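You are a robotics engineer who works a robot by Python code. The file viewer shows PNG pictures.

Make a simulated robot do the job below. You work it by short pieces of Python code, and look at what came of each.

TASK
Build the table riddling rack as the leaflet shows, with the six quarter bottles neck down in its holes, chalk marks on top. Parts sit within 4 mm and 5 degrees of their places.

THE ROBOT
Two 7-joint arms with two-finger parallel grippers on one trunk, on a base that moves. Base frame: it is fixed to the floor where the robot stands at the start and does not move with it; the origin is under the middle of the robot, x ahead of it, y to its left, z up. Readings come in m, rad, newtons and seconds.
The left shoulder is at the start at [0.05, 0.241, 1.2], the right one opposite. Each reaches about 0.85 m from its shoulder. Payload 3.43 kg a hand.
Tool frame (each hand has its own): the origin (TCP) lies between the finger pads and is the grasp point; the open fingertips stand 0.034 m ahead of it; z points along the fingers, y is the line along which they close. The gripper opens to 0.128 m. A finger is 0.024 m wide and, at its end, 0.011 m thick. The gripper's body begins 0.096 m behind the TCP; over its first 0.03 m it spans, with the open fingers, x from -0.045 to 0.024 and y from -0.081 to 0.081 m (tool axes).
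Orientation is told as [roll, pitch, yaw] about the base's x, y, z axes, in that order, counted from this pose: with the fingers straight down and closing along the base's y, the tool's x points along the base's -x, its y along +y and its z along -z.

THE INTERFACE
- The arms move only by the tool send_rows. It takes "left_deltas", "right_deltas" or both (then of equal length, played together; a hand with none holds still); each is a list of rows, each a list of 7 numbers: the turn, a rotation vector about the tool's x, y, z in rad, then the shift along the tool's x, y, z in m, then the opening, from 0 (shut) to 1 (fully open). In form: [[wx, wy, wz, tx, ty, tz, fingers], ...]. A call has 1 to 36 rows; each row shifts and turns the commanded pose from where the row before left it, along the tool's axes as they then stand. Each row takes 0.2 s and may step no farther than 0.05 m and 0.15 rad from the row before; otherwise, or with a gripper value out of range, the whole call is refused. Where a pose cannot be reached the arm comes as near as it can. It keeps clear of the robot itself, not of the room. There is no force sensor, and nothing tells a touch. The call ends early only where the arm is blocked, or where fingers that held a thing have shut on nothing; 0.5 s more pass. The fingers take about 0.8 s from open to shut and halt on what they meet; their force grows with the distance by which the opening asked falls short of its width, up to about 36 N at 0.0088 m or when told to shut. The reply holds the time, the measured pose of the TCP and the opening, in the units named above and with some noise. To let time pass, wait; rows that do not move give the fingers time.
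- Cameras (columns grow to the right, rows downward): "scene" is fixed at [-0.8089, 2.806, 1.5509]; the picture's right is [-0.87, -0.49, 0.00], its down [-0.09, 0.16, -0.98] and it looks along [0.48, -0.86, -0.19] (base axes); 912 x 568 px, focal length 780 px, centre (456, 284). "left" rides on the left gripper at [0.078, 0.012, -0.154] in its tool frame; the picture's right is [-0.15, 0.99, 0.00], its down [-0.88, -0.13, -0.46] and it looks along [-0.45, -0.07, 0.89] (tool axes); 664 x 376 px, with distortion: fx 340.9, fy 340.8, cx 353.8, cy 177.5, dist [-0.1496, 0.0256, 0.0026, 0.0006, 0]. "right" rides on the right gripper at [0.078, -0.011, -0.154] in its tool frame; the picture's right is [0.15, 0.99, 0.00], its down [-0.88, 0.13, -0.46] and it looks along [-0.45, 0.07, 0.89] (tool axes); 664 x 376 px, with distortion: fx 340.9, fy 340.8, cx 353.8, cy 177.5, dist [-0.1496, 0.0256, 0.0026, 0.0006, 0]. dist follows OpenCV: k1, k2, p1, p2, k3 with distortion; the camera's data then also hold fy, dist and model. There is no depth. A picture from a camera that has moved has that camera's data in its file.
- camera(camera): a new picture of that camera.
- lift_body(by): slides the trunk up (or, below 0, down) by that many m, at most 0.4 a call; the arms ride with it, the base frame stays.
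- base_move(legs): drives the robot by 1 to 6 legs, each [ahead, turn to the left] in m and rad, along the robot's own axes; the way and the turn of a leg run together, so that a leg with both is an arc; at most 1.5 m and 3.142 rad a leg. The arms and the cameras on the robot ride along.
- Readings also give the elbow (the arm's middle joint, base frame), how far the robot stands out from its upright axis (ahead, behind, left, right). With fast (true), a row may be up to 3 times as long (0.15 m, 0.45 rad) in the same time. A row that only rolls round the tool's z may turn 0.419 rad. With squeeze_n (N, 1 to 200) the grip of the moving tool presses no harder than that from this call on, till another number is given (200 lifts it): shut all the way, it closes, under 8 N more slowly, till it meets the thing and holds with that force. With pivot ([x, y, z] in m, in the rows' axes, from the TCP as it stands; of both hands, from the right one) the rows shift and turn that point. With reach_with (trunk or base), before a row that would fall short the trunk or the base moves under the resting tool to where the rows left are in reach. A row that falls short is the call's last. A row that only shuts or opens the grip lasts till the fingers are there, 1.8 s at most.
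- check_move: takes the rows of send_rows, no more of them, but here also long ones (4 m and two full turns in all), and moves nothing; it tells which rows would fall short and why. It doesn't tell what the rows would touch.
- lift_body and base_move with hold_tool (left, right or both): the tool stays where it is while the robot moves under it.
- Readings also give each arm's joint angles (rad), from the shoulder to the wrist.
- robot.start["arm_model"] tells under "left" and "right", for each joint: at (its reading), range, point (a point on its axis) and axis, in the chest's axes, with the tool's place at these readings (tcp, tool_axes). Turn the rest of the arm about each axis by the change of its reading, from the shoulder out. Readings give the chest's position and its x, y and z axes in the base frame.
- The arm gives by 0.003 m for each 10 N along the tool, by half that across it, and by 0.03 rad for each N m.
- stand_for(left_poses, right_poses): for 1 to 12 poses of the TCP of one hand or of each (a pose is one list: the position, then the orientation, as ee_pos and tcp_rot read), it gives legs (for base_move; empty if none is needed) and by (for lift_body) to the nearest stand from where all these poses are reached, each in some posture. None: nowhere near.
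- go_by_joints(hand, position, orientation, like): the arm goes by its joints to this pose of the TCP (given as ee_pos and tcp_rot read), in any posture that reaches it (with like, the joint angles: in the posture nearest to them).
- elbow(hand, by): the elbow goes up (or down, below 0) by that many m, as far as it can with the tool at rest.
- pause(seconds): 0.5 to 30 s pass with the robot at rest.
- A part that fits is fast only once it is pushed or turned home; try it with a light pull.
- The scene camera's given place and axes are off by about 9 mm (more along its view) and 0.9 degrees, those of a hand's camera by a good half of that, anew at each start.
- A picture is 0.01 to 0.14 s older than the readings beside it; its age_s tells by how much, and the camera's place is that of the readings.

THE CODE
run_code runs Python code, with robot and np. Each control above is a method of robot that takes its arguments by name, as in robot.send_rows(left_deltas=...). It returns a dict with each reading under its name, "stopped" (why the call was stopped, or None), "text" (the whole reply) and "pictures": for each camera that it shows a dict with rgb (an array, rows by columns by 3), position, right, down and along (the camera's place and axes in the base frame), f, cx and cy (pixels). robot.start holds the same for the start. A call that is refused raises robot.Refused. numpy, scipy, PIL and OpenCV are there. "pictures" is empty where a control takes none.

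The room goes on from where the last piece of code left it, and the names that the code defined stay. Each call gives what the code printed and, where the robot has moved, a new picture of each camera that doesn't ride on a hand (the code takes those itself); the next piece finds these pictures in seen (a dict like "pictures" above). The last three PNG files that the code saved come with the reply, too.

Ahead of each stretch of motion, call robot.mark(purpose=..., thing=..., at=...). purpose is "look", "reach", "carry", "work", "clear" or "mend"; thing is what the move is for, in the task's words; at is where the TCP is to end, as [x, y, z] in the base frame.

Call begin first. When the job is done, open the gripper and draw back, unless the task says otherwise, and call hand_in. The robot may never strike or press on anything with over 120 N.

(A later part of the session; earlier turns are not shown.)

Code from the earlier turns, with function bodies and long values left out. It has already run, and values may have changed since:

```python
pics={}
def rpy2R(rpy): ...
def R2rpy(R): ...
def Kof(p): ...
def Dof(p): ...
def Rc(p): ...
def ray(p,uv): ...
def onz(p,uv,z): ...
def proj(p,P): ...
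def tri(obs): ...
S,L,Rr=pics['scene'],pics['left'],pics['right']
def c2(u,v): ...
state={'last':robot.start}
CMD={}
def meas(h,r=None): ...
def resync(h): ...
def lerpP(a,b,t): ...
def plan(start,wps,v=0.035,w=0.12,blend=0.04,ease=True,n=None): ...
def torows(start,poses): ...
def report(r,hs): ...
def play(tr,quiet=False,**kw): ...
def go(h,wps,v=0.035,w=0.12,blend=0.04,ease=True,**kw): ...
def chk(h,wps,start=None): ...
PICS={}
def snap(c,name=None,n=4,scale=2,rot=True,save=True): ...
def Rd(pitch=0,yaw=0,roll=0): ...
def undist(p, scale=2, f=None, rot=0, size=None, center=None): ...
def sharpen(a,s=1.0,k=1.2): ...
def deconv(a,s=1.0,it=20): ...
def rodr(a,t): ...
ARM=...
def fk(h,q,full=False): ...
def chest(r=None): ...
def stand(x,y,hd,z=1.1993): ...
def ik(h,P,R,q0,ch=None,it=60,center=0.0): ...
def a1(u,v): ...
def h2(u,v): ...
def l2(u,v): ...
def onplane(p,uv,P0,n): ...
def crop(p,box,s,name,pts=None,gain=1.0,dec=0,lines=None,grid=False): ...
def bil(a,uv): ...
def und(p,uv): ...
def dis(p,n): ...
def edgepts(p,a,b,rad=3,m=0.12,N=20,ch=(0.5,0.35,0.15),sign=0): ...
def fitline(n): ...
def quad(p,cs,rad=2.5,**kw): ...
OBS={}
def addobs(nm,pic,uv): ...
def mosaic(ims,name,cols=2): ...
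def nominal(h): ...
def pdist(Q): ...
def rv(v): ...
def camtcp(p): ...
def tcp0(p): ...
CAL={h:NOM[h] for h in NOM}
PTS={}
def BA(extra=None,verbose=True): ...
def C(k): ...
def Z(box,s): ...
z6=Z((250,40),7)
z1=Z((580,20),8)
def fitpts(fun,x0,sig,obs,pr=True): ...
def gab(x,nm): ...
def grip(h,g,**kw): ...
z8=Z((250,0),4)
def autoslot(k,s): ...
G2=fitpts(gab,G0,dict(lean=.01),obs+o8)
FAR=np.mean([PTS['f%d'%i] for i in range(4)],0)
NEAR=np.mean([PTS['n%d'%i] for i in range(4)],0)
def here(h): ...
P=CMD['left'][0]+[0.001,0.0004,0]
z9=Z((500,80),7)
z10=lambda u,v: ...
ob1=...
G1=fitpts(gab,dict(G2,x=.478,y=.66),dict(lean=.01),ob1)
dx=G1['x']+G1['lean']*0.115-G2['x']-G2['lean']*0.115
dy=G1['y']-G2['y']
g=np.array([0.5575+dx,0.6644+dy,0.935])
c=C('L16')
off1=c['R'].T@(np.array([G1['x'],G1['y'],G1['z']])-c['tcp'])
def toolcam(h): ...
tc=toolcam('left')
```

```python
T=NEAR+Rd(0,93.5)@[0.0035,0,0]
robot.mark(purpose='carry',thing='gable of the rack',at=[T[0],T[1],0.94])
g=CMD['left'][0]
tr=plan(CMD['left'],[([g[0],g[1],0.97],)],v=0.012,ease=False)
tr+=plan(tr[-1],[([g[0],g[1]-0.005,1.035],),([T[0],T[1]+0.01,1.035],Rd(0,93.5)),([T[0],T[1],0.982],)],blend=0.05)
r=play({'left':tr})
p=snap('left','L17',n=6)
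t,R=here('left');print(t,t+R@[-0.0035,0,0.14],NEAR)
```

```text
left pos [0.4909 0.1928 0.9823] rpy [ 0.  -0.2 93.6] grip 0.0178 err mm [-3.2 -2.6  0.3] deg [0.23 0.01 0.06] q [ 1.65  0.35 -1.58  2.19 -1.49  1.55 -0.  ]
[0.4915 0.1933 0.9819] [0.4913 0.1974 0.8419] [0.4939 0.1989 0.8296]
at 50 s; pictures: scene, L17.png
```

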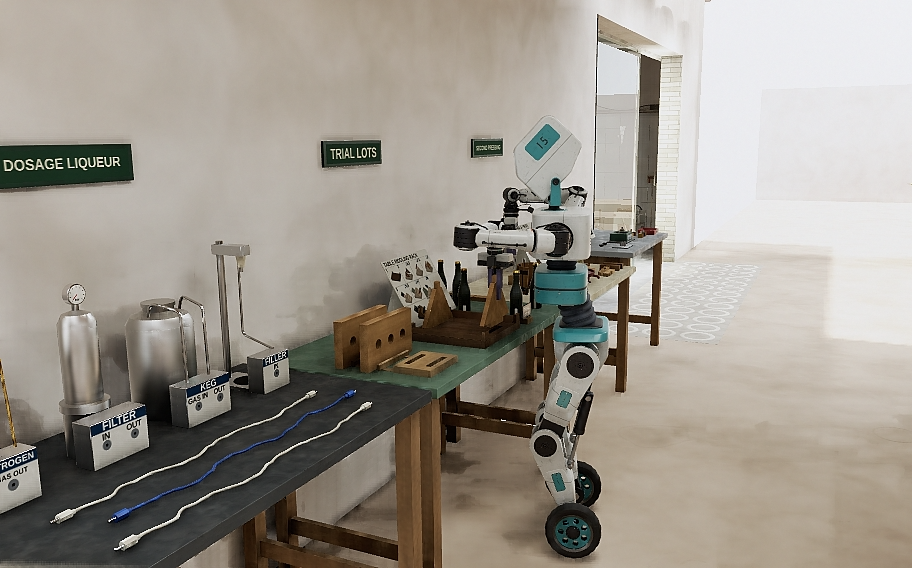

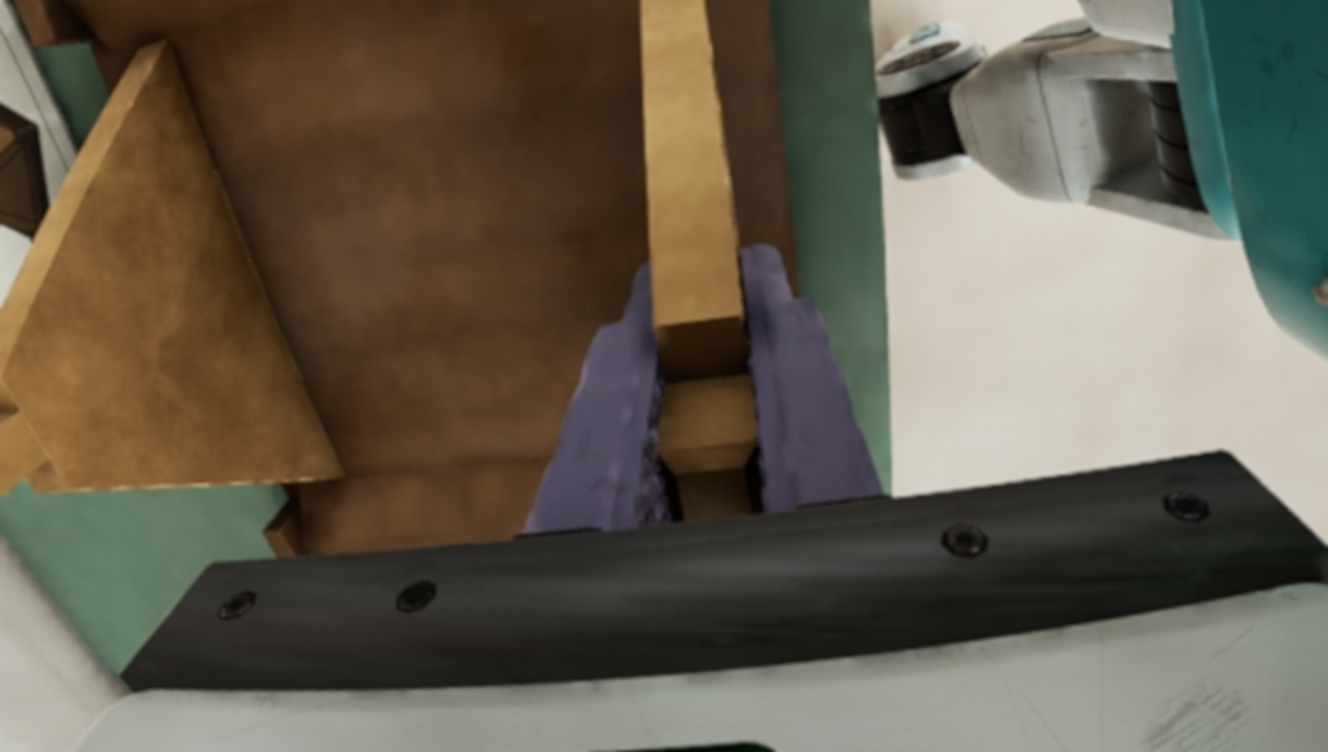

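```python
CEN=(FAR+NEAR)/2;d=FAR-NEAR;YAW=np.degrees(np.arctan2(d[1],d[0]));RB=rodr([0,0,1],np.radians(YAW))
toB=lambda P:(np.array(P)-CEN)@RB
frB=lambda l:CEN+np.array(l)@RB.T
for k,a,b in (('L5',h2(836,10),h2(862,340)),('L17',h2(770,10),h2(796,280)),('L4',h2(1249,10),h2(1206,350)),('L10',h2(1284,10),h2(1240,330))):
    c=C(k);e,_=edgepts(c,np.array(a),np.array(b),4,ch=(0,1,0));print(k,np.median([toB(onz(c,u,CEN[2])) for u in e],0))
c=C('L17');print(toB(onz(c,h2(168,40),CEN[2])),toB(onz(c,h2(346,477),CEN[2])))
c=C('L14');print(toB(onz(c,h2(694,338),CEN[2])))
```

```text
L5 [-0.1598  0.02    0.    ]
L17 [-0.1601 -0.0259  0.    ]
L4 [-0.1596  0.0112  0.    ]
L10 [-0.1597  0.0169  0.    ]
[ 0.1146 -0.1253  0.    ] [0.1138 0.1239 0.    ]
[0.1128 0.1235 0.    ]
at 50 s; pictures: none, as the robot has not moved
```

```python
def rebase(h,a=1.0):
    t,R=here(h);q=lerpP(CMD[h],[t,R,CMD[h][2]],a);CMD[h][0],CMD[h][1]=q[0],q[1]
rebase('left')
robot.mark(purpose='carry',thing='gable of the rack',at=[T[0],T[1],0.94])
r=go('left',[([T[0],T[1],0.976],Rd(0,93.5)),([T[0],T[1],0.958],)],v=0.006,blend=0.003)
if r['left_ee_pos'][2]<0.9605:
    robot.mark(purpose='work',thing='gable of the rack',at=[T[0],T[1],0.94])
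    r=go('left',[([T[0],T[1],0.932],)],v=0.007)
print(here('left')[0]);p=snap('left','L18')
```

```text
left pos [0.4957 0.1954 0.9619] rpy [-0.1 -0.2 93.6] grip 0.0178 err mm [ 1.6 -0.   3.9] deg [ 0.24 -0.1   0.06] q [ 1.62  0.35 -1.62  2.17 -1.56  1.52 -0.02]
[0.4963 0.1956 0.9625]
at 52 s; pictures: scene, L18.png
```

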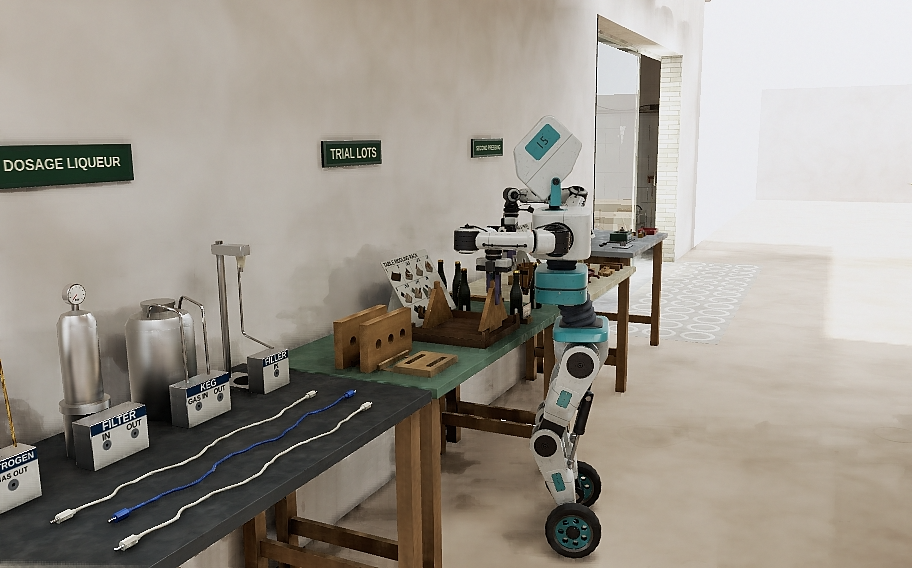

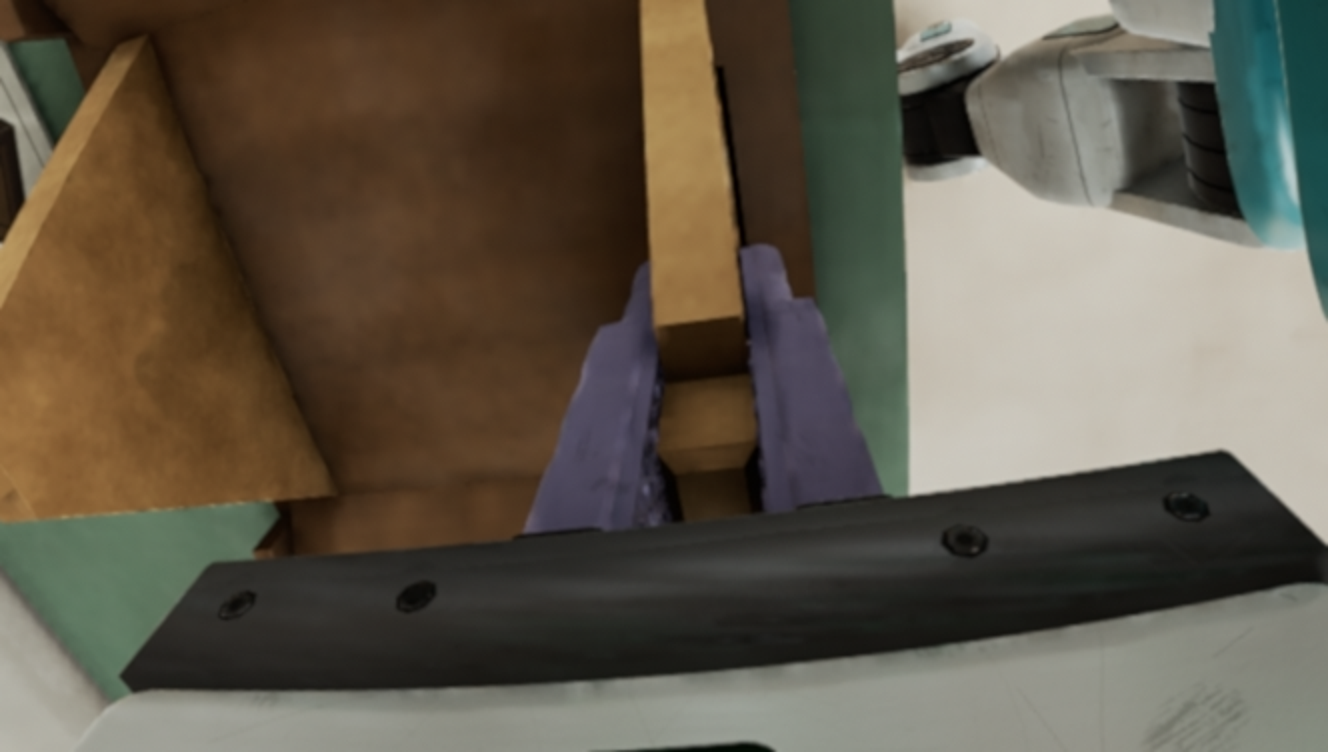

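```python
c=C('L18');im=crop(c,(320,10,420,150),8,'a.png',dec=15,gain=2,pts=[PTS['n%d'%i] for i in range(4)])
e,_=edgepts(c,np.array(h2(724,70)),np.array(h2(745,235)),1.5,sign=-1)
zz=c['tcp'][2]-CEN[2]
print(np.array([onz(tc,u,zz) for u in e])[::4])
print(onz(tc,h2(722,66),zz))
e,_=edgepts(c,np.array(h2(790,10)),np.array(h2(814,280)),4,ch=(0,1,0));print(np.median([toB(onz(c,u,CEN[2])) for u in e],0),np.array([onz(tc,u,zz) for u in e])[::6])
```

```text
[[0.0485 0.0125 0.1328]
 [0.038  0.0126 0.1328]
 [0.0272 0.0122 0.1328]
 [0.0159 0.0124 0.1328]
 [0.0043 0.0124 0.1328]]
[0.0577 0.0121 0.1328]
[-0.1604 -0.0264  0.    ] [[ 0.0637  0.042   0.1328]
 [ 0.0387  0.0428  0.1328]
 [ 0.0117  0.0401  0.1328]
 [-0.0179  0.041   0.1328]]
at 52 s; pictures: a.png
```

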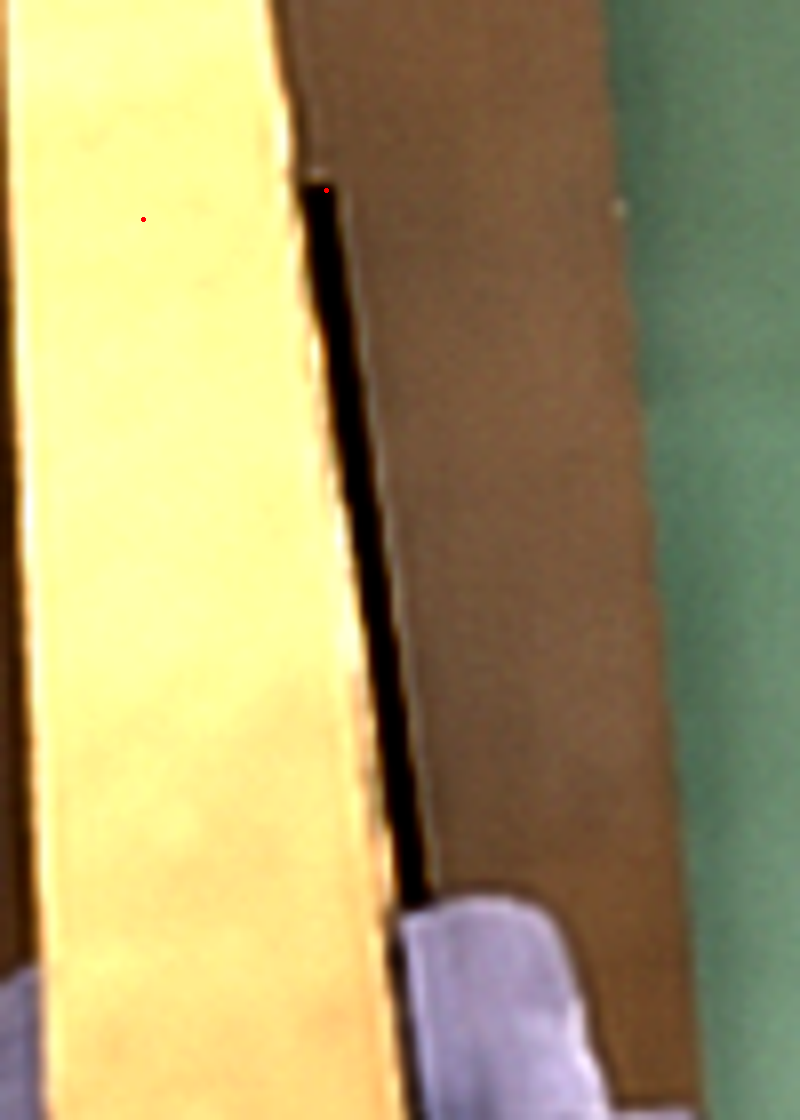

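```python
robot.mark(purpose='mend',thing='gable of the rack',at=[T[0],T[1],0.955])
T2=T+[-0.0028,-0.0005,0]
r=go('left',[([T[0]-0.001,T[1],0.963],),([T2[0],T2[1],0.963],),([T2[0],T2[1],0.955],)],v=0.004,blend=0.001)
print(here('left')[0])
if r['left_ee_pos'][2]<0.9585:
    robot.mark(purpose='work',thing='gable of the rack',at=[T[0],T[1],0.94])
    r=go('left',[([T2[0],T2[1],0.932],)],v=0.006)
print(here('left')[0]);p=snap('left','L19')
```

```text
left pos [0.4944 0.1965 0.9562] rpy [ 0.2  0.1 93.5] grip 0.0178 err mm [3.1 1.6 1.2] deg [-0.12  0.16  0.01] q [ 1.6   0.36 -1.63  2.18 -1.57  1.52 -0.02]
[0.4941 0.1968 0.9558]
left pos [0.4934 0.1952 0.9414] rpy [ 0.1  0.  93.4] grip 0.0178 err mm [2.1 0.3 9.4] deg [-0.    0.06 -0.05] q [ 1.58  0.35 -1.66  2.18 -1.62  1.5  -0.02]
[0.4937 0.1951 0.9418]
at 54 s; pictures: scene, L19.png
```

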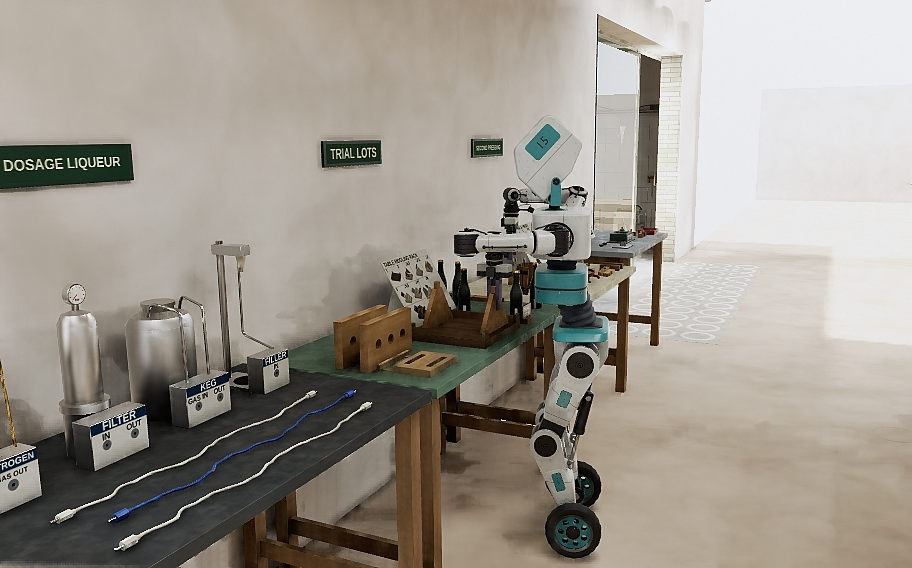

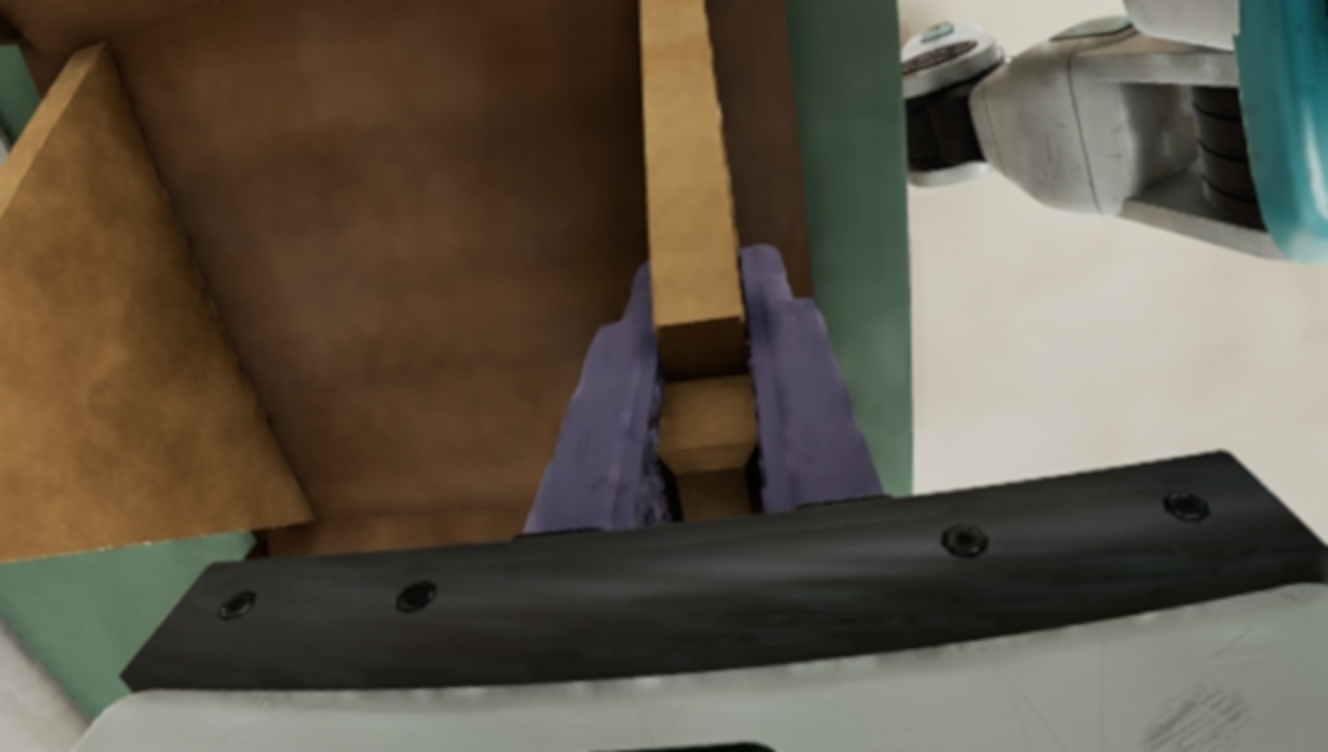

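```python
cR=C('R1');cL1=C('L1');cL2=C('L2');cL3=C('L3')
print('capB',tri([(cR,h2(1012,221)),(cL1,h2(269,457))]))
for z in (0.985,0.995):
    print(z,'C',onz(cR,h2(610,428),z),'D',onz(cL2,l2(1528,597),z),'E',onz(cL2,l2(1661,456),z),'A',onz(cL1,h2(27,488),z))
for z in (0.809,0.815):
    print('hole',onz(cR,h2(384,253),z),'end',onz(cR,h2(362,210),z),onz(cR,h2(424,235),z),'slot',onz(cL2,l2(1818,770),z),onz(cL3,h2(121,236),z))
print('leafBR',tri([(cR,h2(604,481)),(S,c2(785,445))]),PTS['leafBL'])
mosaic([crop(PICS['R1'],(150,80,250,180),8,None,gain=1.3),crop(PICS['L3'],(0,60,130,160),8,None,dec=15,gain=1.3)],'a.png')
```

```text
capB (array([ 0.5579, -0.1404,  0.9997]), [array([-0. ,  0.2]), array([-0.1, -0.1])])
0.985 C [ 0.7107 -0.2278  0.985 ] D [ 0.8206 -0.122   0.985 ] E [ 0.9484 -0.2933  0.985 ] A [ 0.572  -0.3797  0.985 ]
0.995 C [ 0.7041 -0.2292  0.995 ] D [ 0.8008 -0.1063  0.995 ] E [ 0.9195 -0.2654  0.995 ] A [ 0.5648 -0.3621  0.995 ]
hole [ 0.7718 -0.3918  0.809 ] end [ 0.75   -0.4142  0.809 ] [ 0.7475 -0.3705  0.809 ] slot [ 0.9031 -0.4034  0.809 ] [ 0.9032 -0.4021  0.809 ]
hole [ 0.7686 -0.39    0.815 ] end [ 0.7471 -0.4121  0.815 ] [ 0.7447 -0.369   0.815 ] slot [ 0.8962 -0.3939  0.815 ] [ 0.8962 -0.3926  0.815 ]
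leafBR (array([ 0.8647, -0.1894,  0.7961]), [array([ 1.3, -8.9]), array([-2.4, -1.9])]) [0.8299 0.2325 0.8058]
at 54 s; pictures: none, as the robot has not moved
```

```python
def both(lw,rw,v=0.035,w=0.13,blend=0.04,**kw):
    a=plan(CMD['left'],lw,v,w,blend);b=plan(CMD['right'],rw,v,w,blend);n=max(len(a),len(b))
    return {'left':plan(CMD['left'],lw,v,w,blend,n=n),'right':plan(CMD['right'],rw,v,w,blend,n=n)}
def chk2(tr):
    n=len(next(iter(tr.values())));idx=np.unique(np.linspace(0,n-1,min(n,36)).round().astype(int))
    r=robot.check_move(**{h+'_deltas':torows(CMD[h],[tr[h][i] for i in idx]) for h in tr});print(n,r['text']);return 'every row is in reach' in r['text']
robot.mark(purpose='clear',thing='gable of the rack',at=[T[0],T[1],1.06])
r=play({'left':[[np.array([T2[0]+0.001,T2[1],0.938]),CMD['left'][1],0]]},quiet=True)
r=grip('left',0.45)
tr=both([([T2[0],T2[1],1.06],),([0.56,0.22,1.08],Rd(0,130))],[([0.70,-0.27,1.09],Rd(0,-70))])
if chk2(tr):
    robot.mark(purpose='reach',thing='ridge bar of the rack',at=[0.70,-0.27,1.09])
    r=play(tr)
p=snap('left','L20',n=6);p=snap('right','R2')
```

```text
left pos [0.4929 0.195  0.939 ] rpy [-0.1  0.2 93.4] grip 0.058 err mm [0.6 0.1 1. ] deg [-0.16 -0.12 -0.11] q [ 1.57  0.36 -1.66  2.18 -1.62  1.49 -0.02]
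14 every row is in reach
left pos [0.5611 0.2225 1.0806] rpy [  0.3   0.3 129.9] grip 0.058 err mm [1.1 2.5 0.6] deg [-0.4   0.04 -0.05] q [ 1.84  0.38 -1.48  1.88 -1.27  1.67  0.33]
right pos [ 0.7009 -0.2696  1.091 ] rpy [ -0.3   0.1 -70.1] grip 0.1281 err mm [0.9 0.4 1. ] deg [ 0.01  0.31 -0.13] q [ 0.22  2.05 -0.16  1.89 -1.1   1.5  -1.37]
at 59 s; pictures: scene, L20.png, R2.png
```

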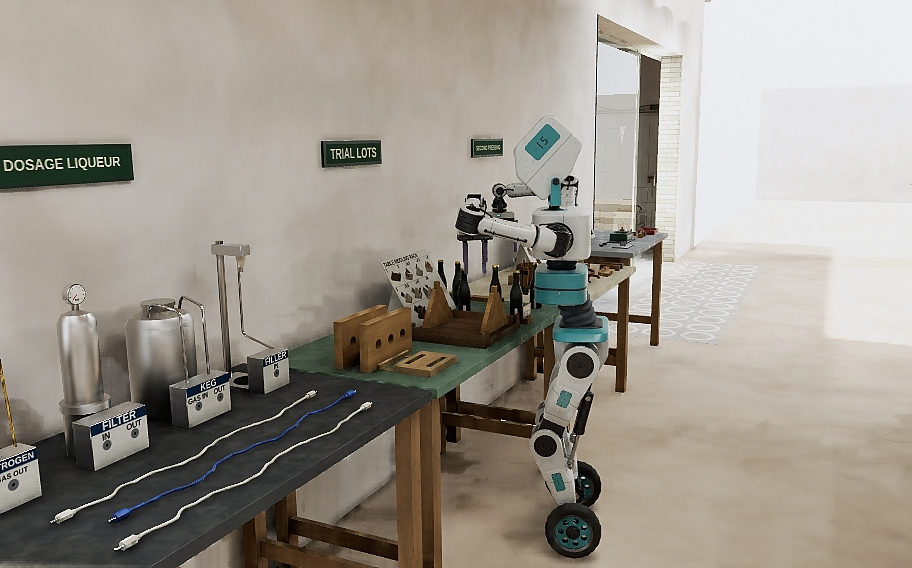

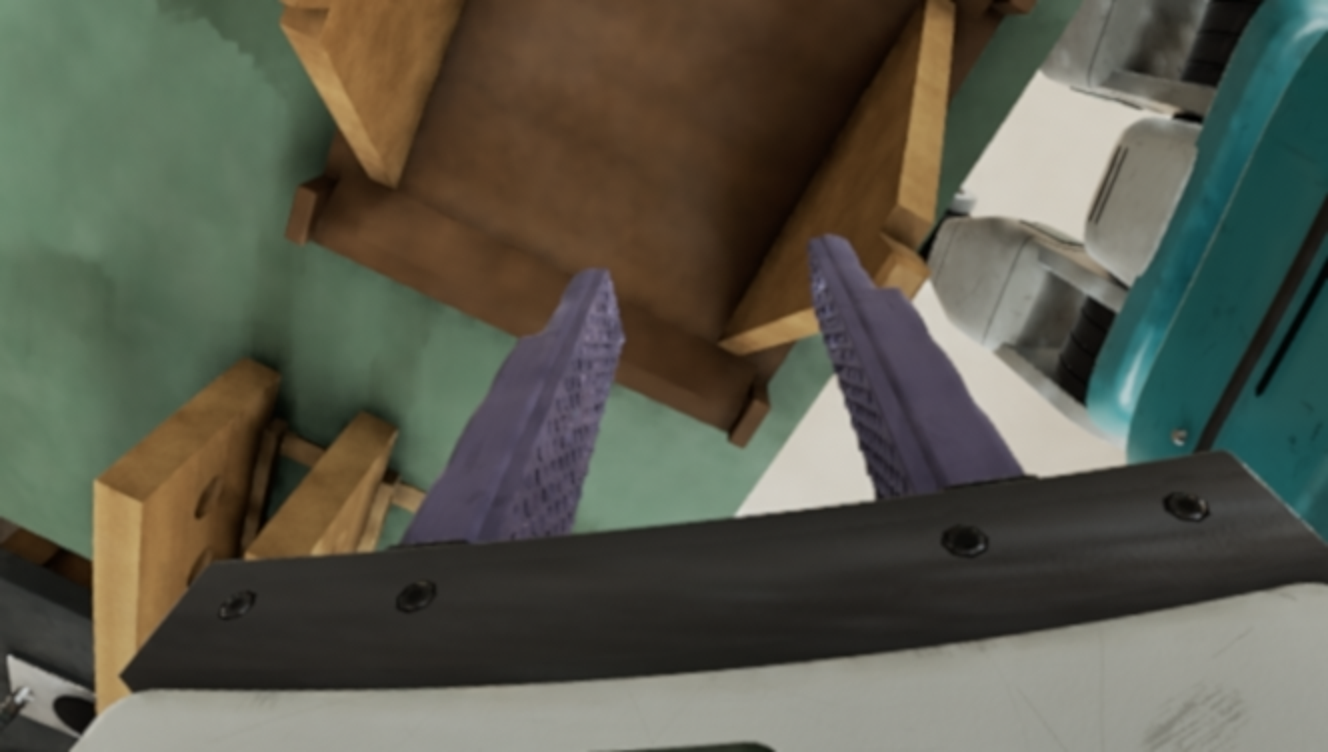

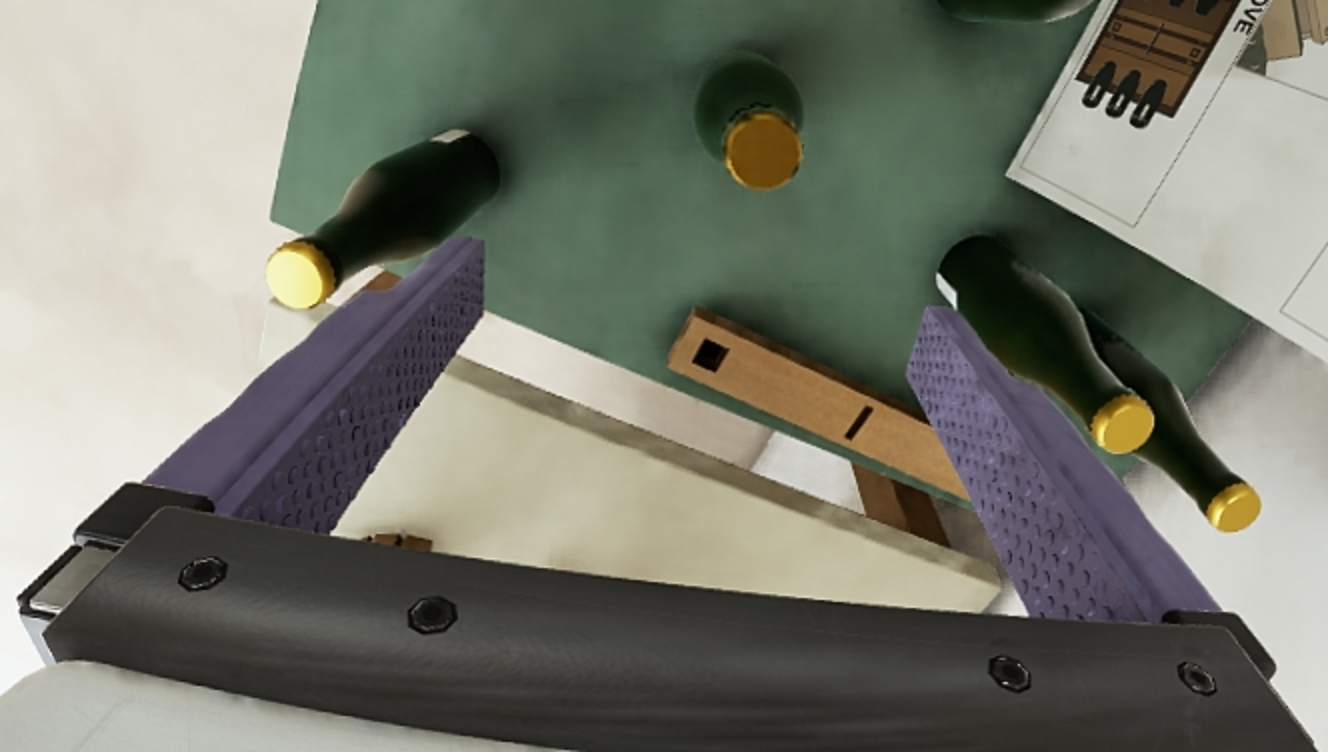

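```python
tr=both([([0.62,0.33,1.10],Rd(0,215))],[([0.84,-0.375,1.08],Rd(-10,-160),0.8),([0.885,-0.385,1.02],Rd(-12,-176.5),0.7)])
if chk2(tr):
    robot.mark(purpose='reach',thing='ridge bar of the rack',at=[0.885,-0.385,1.02])
    r=play(tr)
p=snap('left','L21',n=6);p=snap('right','R3')
```

```text
17 every row is in reach
left pos [0.6214 0.3309 1.0982] rpy [   0.    -0.3 -145.2] grip 0.058 err mm [ 1.4  0.9 -1.8] deg [-0.2   0.28 -0.19] q [ 1.94  0.54 -1.63  1.64 -1.24  1.68  1.39]
right pos [ 0.8829 -0.3865  1.0181] rpy [  -0.2   11.9 -176.7] grip 0.089 err mm [-2.1 -1.5 -1.9] deg [ 0.16  0.09 -0.16] q [-0.6   2.12  0.05  1.11 -0.84  1.08 -0.12]
at 63 s; pictures: scene, L21.png, R3.png
```

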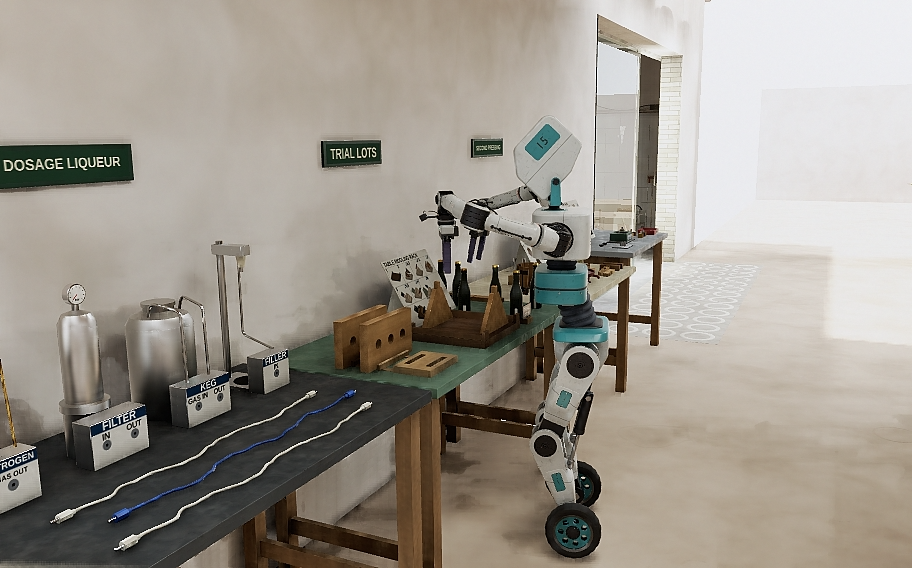

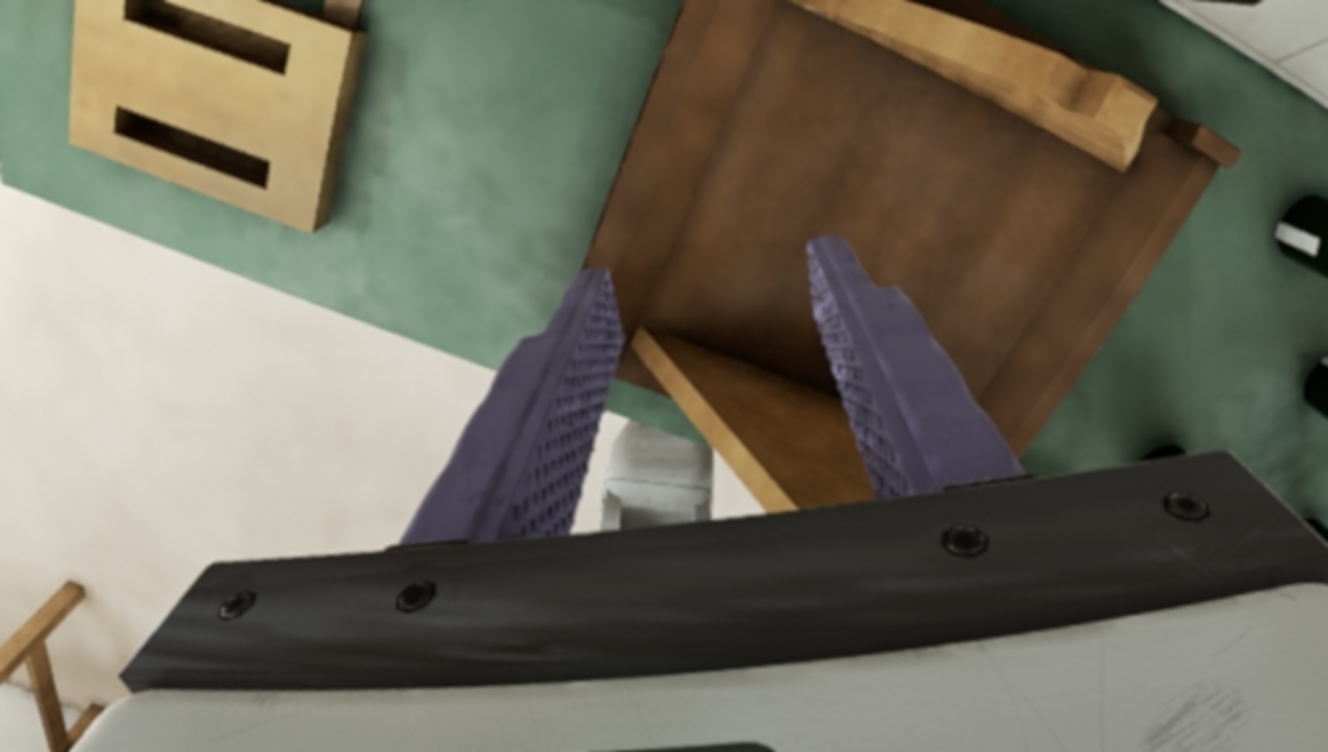

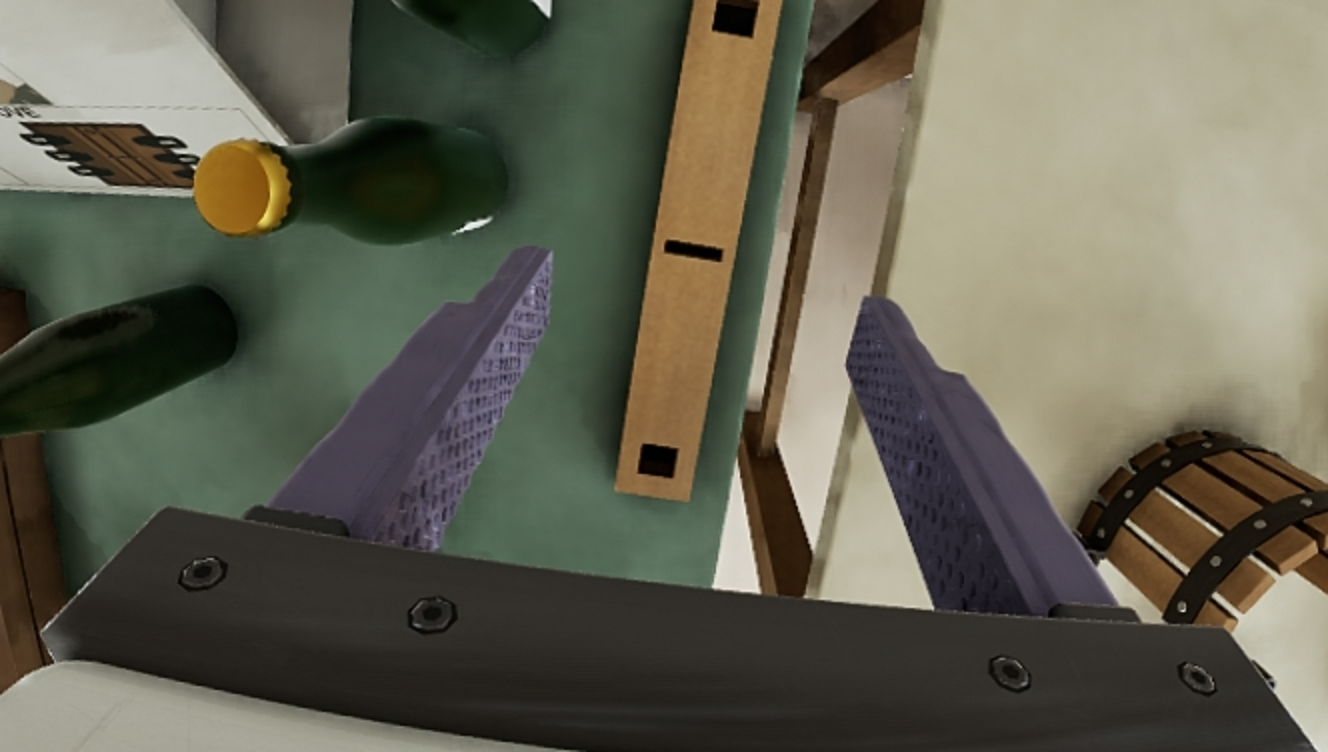

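```python
Q={('rh','R1'):[h2(375,235),h2(403,246),h2(393,271),h2(365,260)],
('rh','R2'):[h2(693,362),h2(704,337),h2(729,349),h2(717,373)],
('rh','R3'):[h2(675,477),h2(637,472),h2(641,443),h2(679,448)],
('rs','R2'):[h2(844,437),h2(866,405),h2(874,408),h2(850,440)],
('rs','R3'):[h2(721,262),h2(664,252),h2(666,239),h2(723,250)]}
for (s,k),cs in Q.items():
    c=quad(PICS[k],cs,rad=1.5);print(s,k,np.abs(c-cs).max())
    for i in range(4): addobs(s+str(i),k,c[i])
addobs('capB','R1',h2(1012,221));addobs('capB','L1',h2(269,457))
addobs('capA','R2',h2(294,279));addobs('capA','L1',h2(27,488))
addobs('capC','R2',h2(764,151));addobs('capC','R1',h2(610,429))
addobs('capE','R2',h2(1127,424));addobs('capE','R3',h2(231,190));addobs('capE','L2',l2(1661,455))
addobs('leafBR','R1',h2(604,480));addobs('leafBR','R2',h2(1006,176))
for n in list(OBS):
    if n.startswith('g1(\'t') or n.startswith('g2(\'t'): OBS[n].pop('L6',None)
def ex(P):
    z=np.array([P[s+str(i)][2] for s in ('rh','rs') for i in range(4)]);z2=np.array([P['cap'+s][2] for s in 'ABCE'])
    return np.r_[(z-z.mean())/0.0003,(z2-z2.mean())/0.0005]
BA(ex)
for n in PTS:
    if n[0] in 'rcl': print(n,PTS[n])
c=C('R3');zr=PTS['rs0'][2]
print(onz(c,h2(712,31),zr),onz(c,h2(753,38),zr),onz(c,h2(615,490),zr),onz(c,h2(690,502),zr),'F',onz(C('R2'),h2(1237,509),PTS['capA'][2]))
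```

```text
rh R1 1.371515846141591
rh R2 0.9128971782473627
rh R3 0.9099597280474541
rs R2 0.42939135500279235
rs R3 0.6639815246852407
finger left [ 0.   0.1  0.3 -0.3 -0.2  0.1 -0.1  0.4]
finger right [ 0.1 -0.  -0.2 -0.2 -0.2 -0.1  0.2  0.2]
L0 4 rms 0.31 worst n3 0.7 dpose [ 0.  -0.1  0.2] [-0.01 -0.02 -0.01]
L1 14 rms 0.2 worst capA 0.5 dpose [-0.   0.7  0.2] [0.01 0.02 0.01]
L10 5 rms 0.11 worst leafBL 0.2 dpose [-0.4 -0.3  0.1] [-0.01  0.03  0.04]
L2 1 rms 0.28 worst capE 0.4 dpose [-0.2 -0.  -0.4] [ 0.03  0.02 -0.02]
L3 1 rms 0.14 worst leafBL 0.2 dpose [ 0.  -0.2 -0.1] [-0.02  0.   -0.01]
L4 9 rms 0.08 worst leafBL 0.2 dpose [ 0.4 -0.5 -0.2] [-0.03 -0.01  0.02]
L5 9 rms 0.1 worst f0 0.2 dpose [-0.1  0.6  0.4] [ 0.02 -0.03 -0.01]
L6 7 rms 0.26 worst g2('s', -1, -1) 0.7 dpose [0.4 0.1 0.1] [ 0.02 -0.01  0.01]
L7 13 rms 0.39 worst g2('t', -1, 1) 1.4 dpose [-0.1  0.2 -0. ] [-0.01 -0.01 -0.  ]
L8 12 rms 0.2 worst g2('t', -1, 1) 0.5 dpose [-0.1 -0.4 -0.1] [ 0.    0.   -0.01]
R1 9 rms 0.21 worst leafBR 0.4 dpose [-0.1  0.3 -0.2] [-0.03 -0.01  0.02]
R2 12 rms 0.17 worst rs3 0.4 dpose [ 0.2 -0.3 -0.2] [ 0.02 -0.02  0.01]
R3 9 rms 0.1 worst rs3 0.2 dpose [0.1 0.1 0.2] [-0.    0.01 -0.01]
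mount [-4.1  0.1 -2.7  6.3 -8.6 -1.7 -0.4  0.9  4.1  3.2  2.8 -4.6 -0.1  1.  -0.3] 
sd [0.5 0.3 0.8 1.5 1.2 1.  0.7 0.4 0.9 2.6 1.7 1.5 0.1 0.3 0.7]
leafBL [0.83   0.2323 0.8059]
rh0 [ 0.7574 -0.399   0.82  ]
rh1 [ 0.7569 -0.3778  0.82  ]
rh2 [ 0.7759 -0.3771  0.82  ]
rh3 [ 0.7765 -0.3982  0.82  ]
rs0 [ 0.8855 -0.3999  0.82  ]
rs1 [ 0.8844 -0.3687  0.82  ]
rs2 [ 0.8917 -0.3683  0.82  ]
rs3 [ 0.8926 -0.3993  0.82  ]
capB [ 0.5577 -0.1407  1.0006]
capA [ 0.5613 -0.3569  1.0003]
capC [ 0.7012 -0.2291  1.0003]
capE [ 0.9006 -0.2488  1.0006]
leafBR [ 0.88   -0.185   0.7972]
[ 1.0004 -0.3705  0.82  ] [ 1.0015 -0.3915  0.82  ] [ 0.7436 -0.367   0.82  ] [ 0.7446 -0.4114  0.82  ] F [ 0.9954 -0.256   1.0003]
at 63 s; pictures: none, as the robot has not moved
```

```python
RC=np.mean([PTS['rs%d'%i] for i in range(4)],0);print(RC)
rebase('right',0.6);rebase('left',0.6)
g=np.array([0.8835,-0.3842,0.832])
tr=both([([0.605,0.385,1.13],Rd(60,273.5))],[(g,Rd(-12,-178.25),0.55)])
if chk2(tr):
    robot.mark(purpose='reach',thing='ridge bar of the rack',at=list(g))
    r=play(tr);print(r['right_elbow'],r['chest position'])
p=snap('left','L22',n=8);p=snap('right','R4')
```

```text
[ 0.8886 -0.3841  0.82  ]
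13 right hand would fall short: row 12, 13 (row 12: joint 1 at its end (1 is at the shoulder); short by 0.003 m and 0.0 rad; another posture of the arm reaches the last pose; with reach_with the robot looks for a place from which the rows are in reach)
at 63 s; pictures: scene, L22.png, R4.png
```

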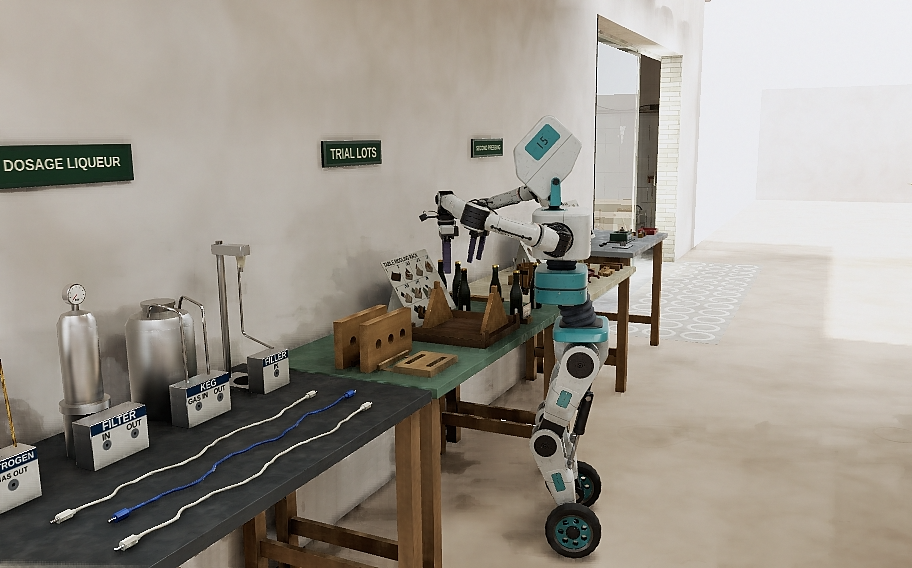

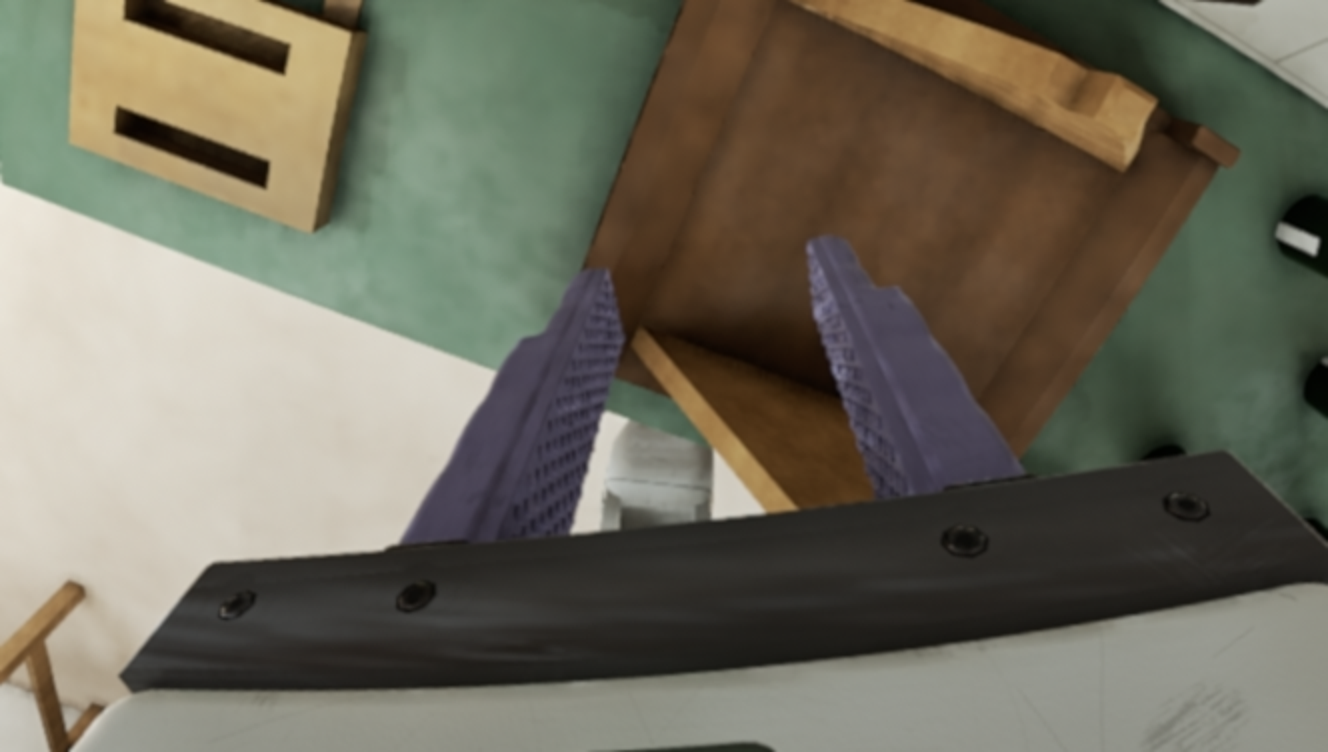

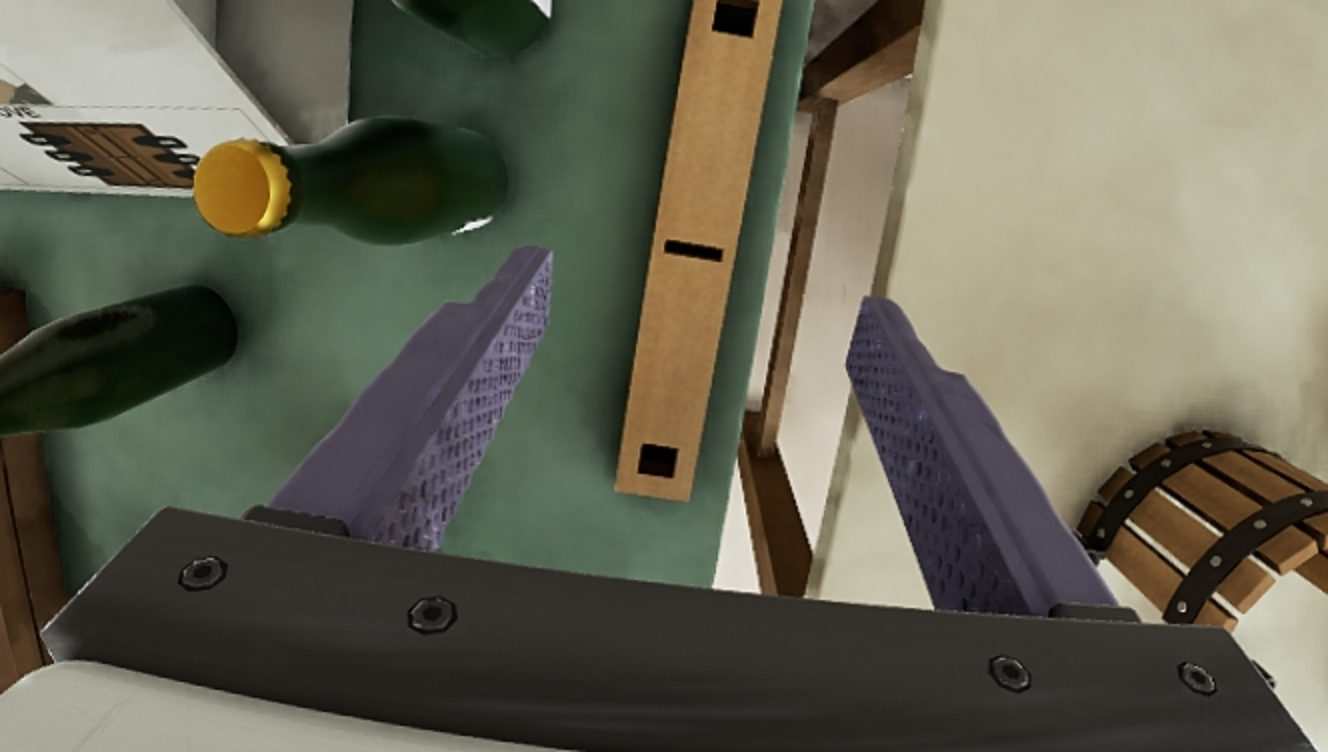

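```python
r=state['last'];print(r['right_elbow'],r['right_joint angles'],r['chest position'])
def family(h,P,R,ch=None,N=60,seed=0):
    rs=np.random.RandomState(seed);rng=ARM[h]['rng'];out=[];c,Cm=ch or chest()
    for i in range(N):
        q,e=ik(h,P,R,rs.uniform(rng[:,0],rng[:,1]),ch)
        if e<5e-4: out.append((q,c+Cm@fk(h,q,True)[2][3]))
    return sorted(out,key=lambda a:a[0][0])
for q,e in family('right',g,Rd(-12,-178.25),N=30): print(q.round(2),e.round(3))
for pt in (8,16,20,25):
    print(pt);chk('right',[(g,Rd(-pt,-178.25),0.55)])
```

```text
[0.5452, -0.3599, 1.321] [-0.6, 2.119, 0.052, 1.11, -0.841, 1.077, -0.117] [0.2301, 0.0671, 1.2001]
[ 0.57  0.66  0.43  1.01 -2.82  1.62 -0.36] [ 0.558 -0.282  1.008]
[ 0.65  0.55  0.62  1.01  0.09 -1.65  2.65] [ 0.572 -0.252  1.004]
[ 0.81  0.4   0.93  1.01  2.83  1.63 -0.7 ] [ 0.6   -0.204  1.017]
[ 0.83  0.39  0.96  1.01  2.8   1.62 -0.72] [ 0.602 -0.2    1.019]
[ 0.84  0.38  0.97  1.01 -0.36 -1.62  2.41] [ 0.603 -0.198  1.02 ]
[ 0.97  0.31  1.2   1.01 -0.63 -1.54  2.28] [ 0.623 -0.173  1.044]
[ 1.22  1.26 -1.57  1.01 -1.49  1.02  0.04] [ 0.55  -0.384  1.161]
[ 1.28  0.27  1.66  1.01 -1.15 -1.31  2.09] [ 0.654 -0.15   1.114]
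[ 1.31  0.28  1.71  1.01  1.94  1.28 -1.06] [ 0.656 -0.151  1.122]
[ 1.42  1.25 -1.88  1.01 -1.36  0.96  0.02] [ 0.556 -0.381  1.177]
[ 1.72  0.47  2.38  1.01 -2.03 -0.84  2.1 ] [ 0.66  -0.203  1.225]
[ 1.79  0.55  2.54  1.01  0.86  0.75 -0.96] [ 0.653 -0.225  1.241]
[ 1.79  1.15 -2.54  1.01 -1.01  0.8  -0.06] [ 0.576 -0.364  1.214]
8
4 right hand would fall short: row 4 (row 4: joint 1 at its end (1 is at the shoulder); short by 0.022 m and 0.017 rad; another posture of the arm reaches the last pose; with reach_with the robot looks for a place from which the rows are in reach)
16
4 every row is in reach
20
4 every row is in reach
25
4 every row is in reach
at 63 s; pictures: scene
```

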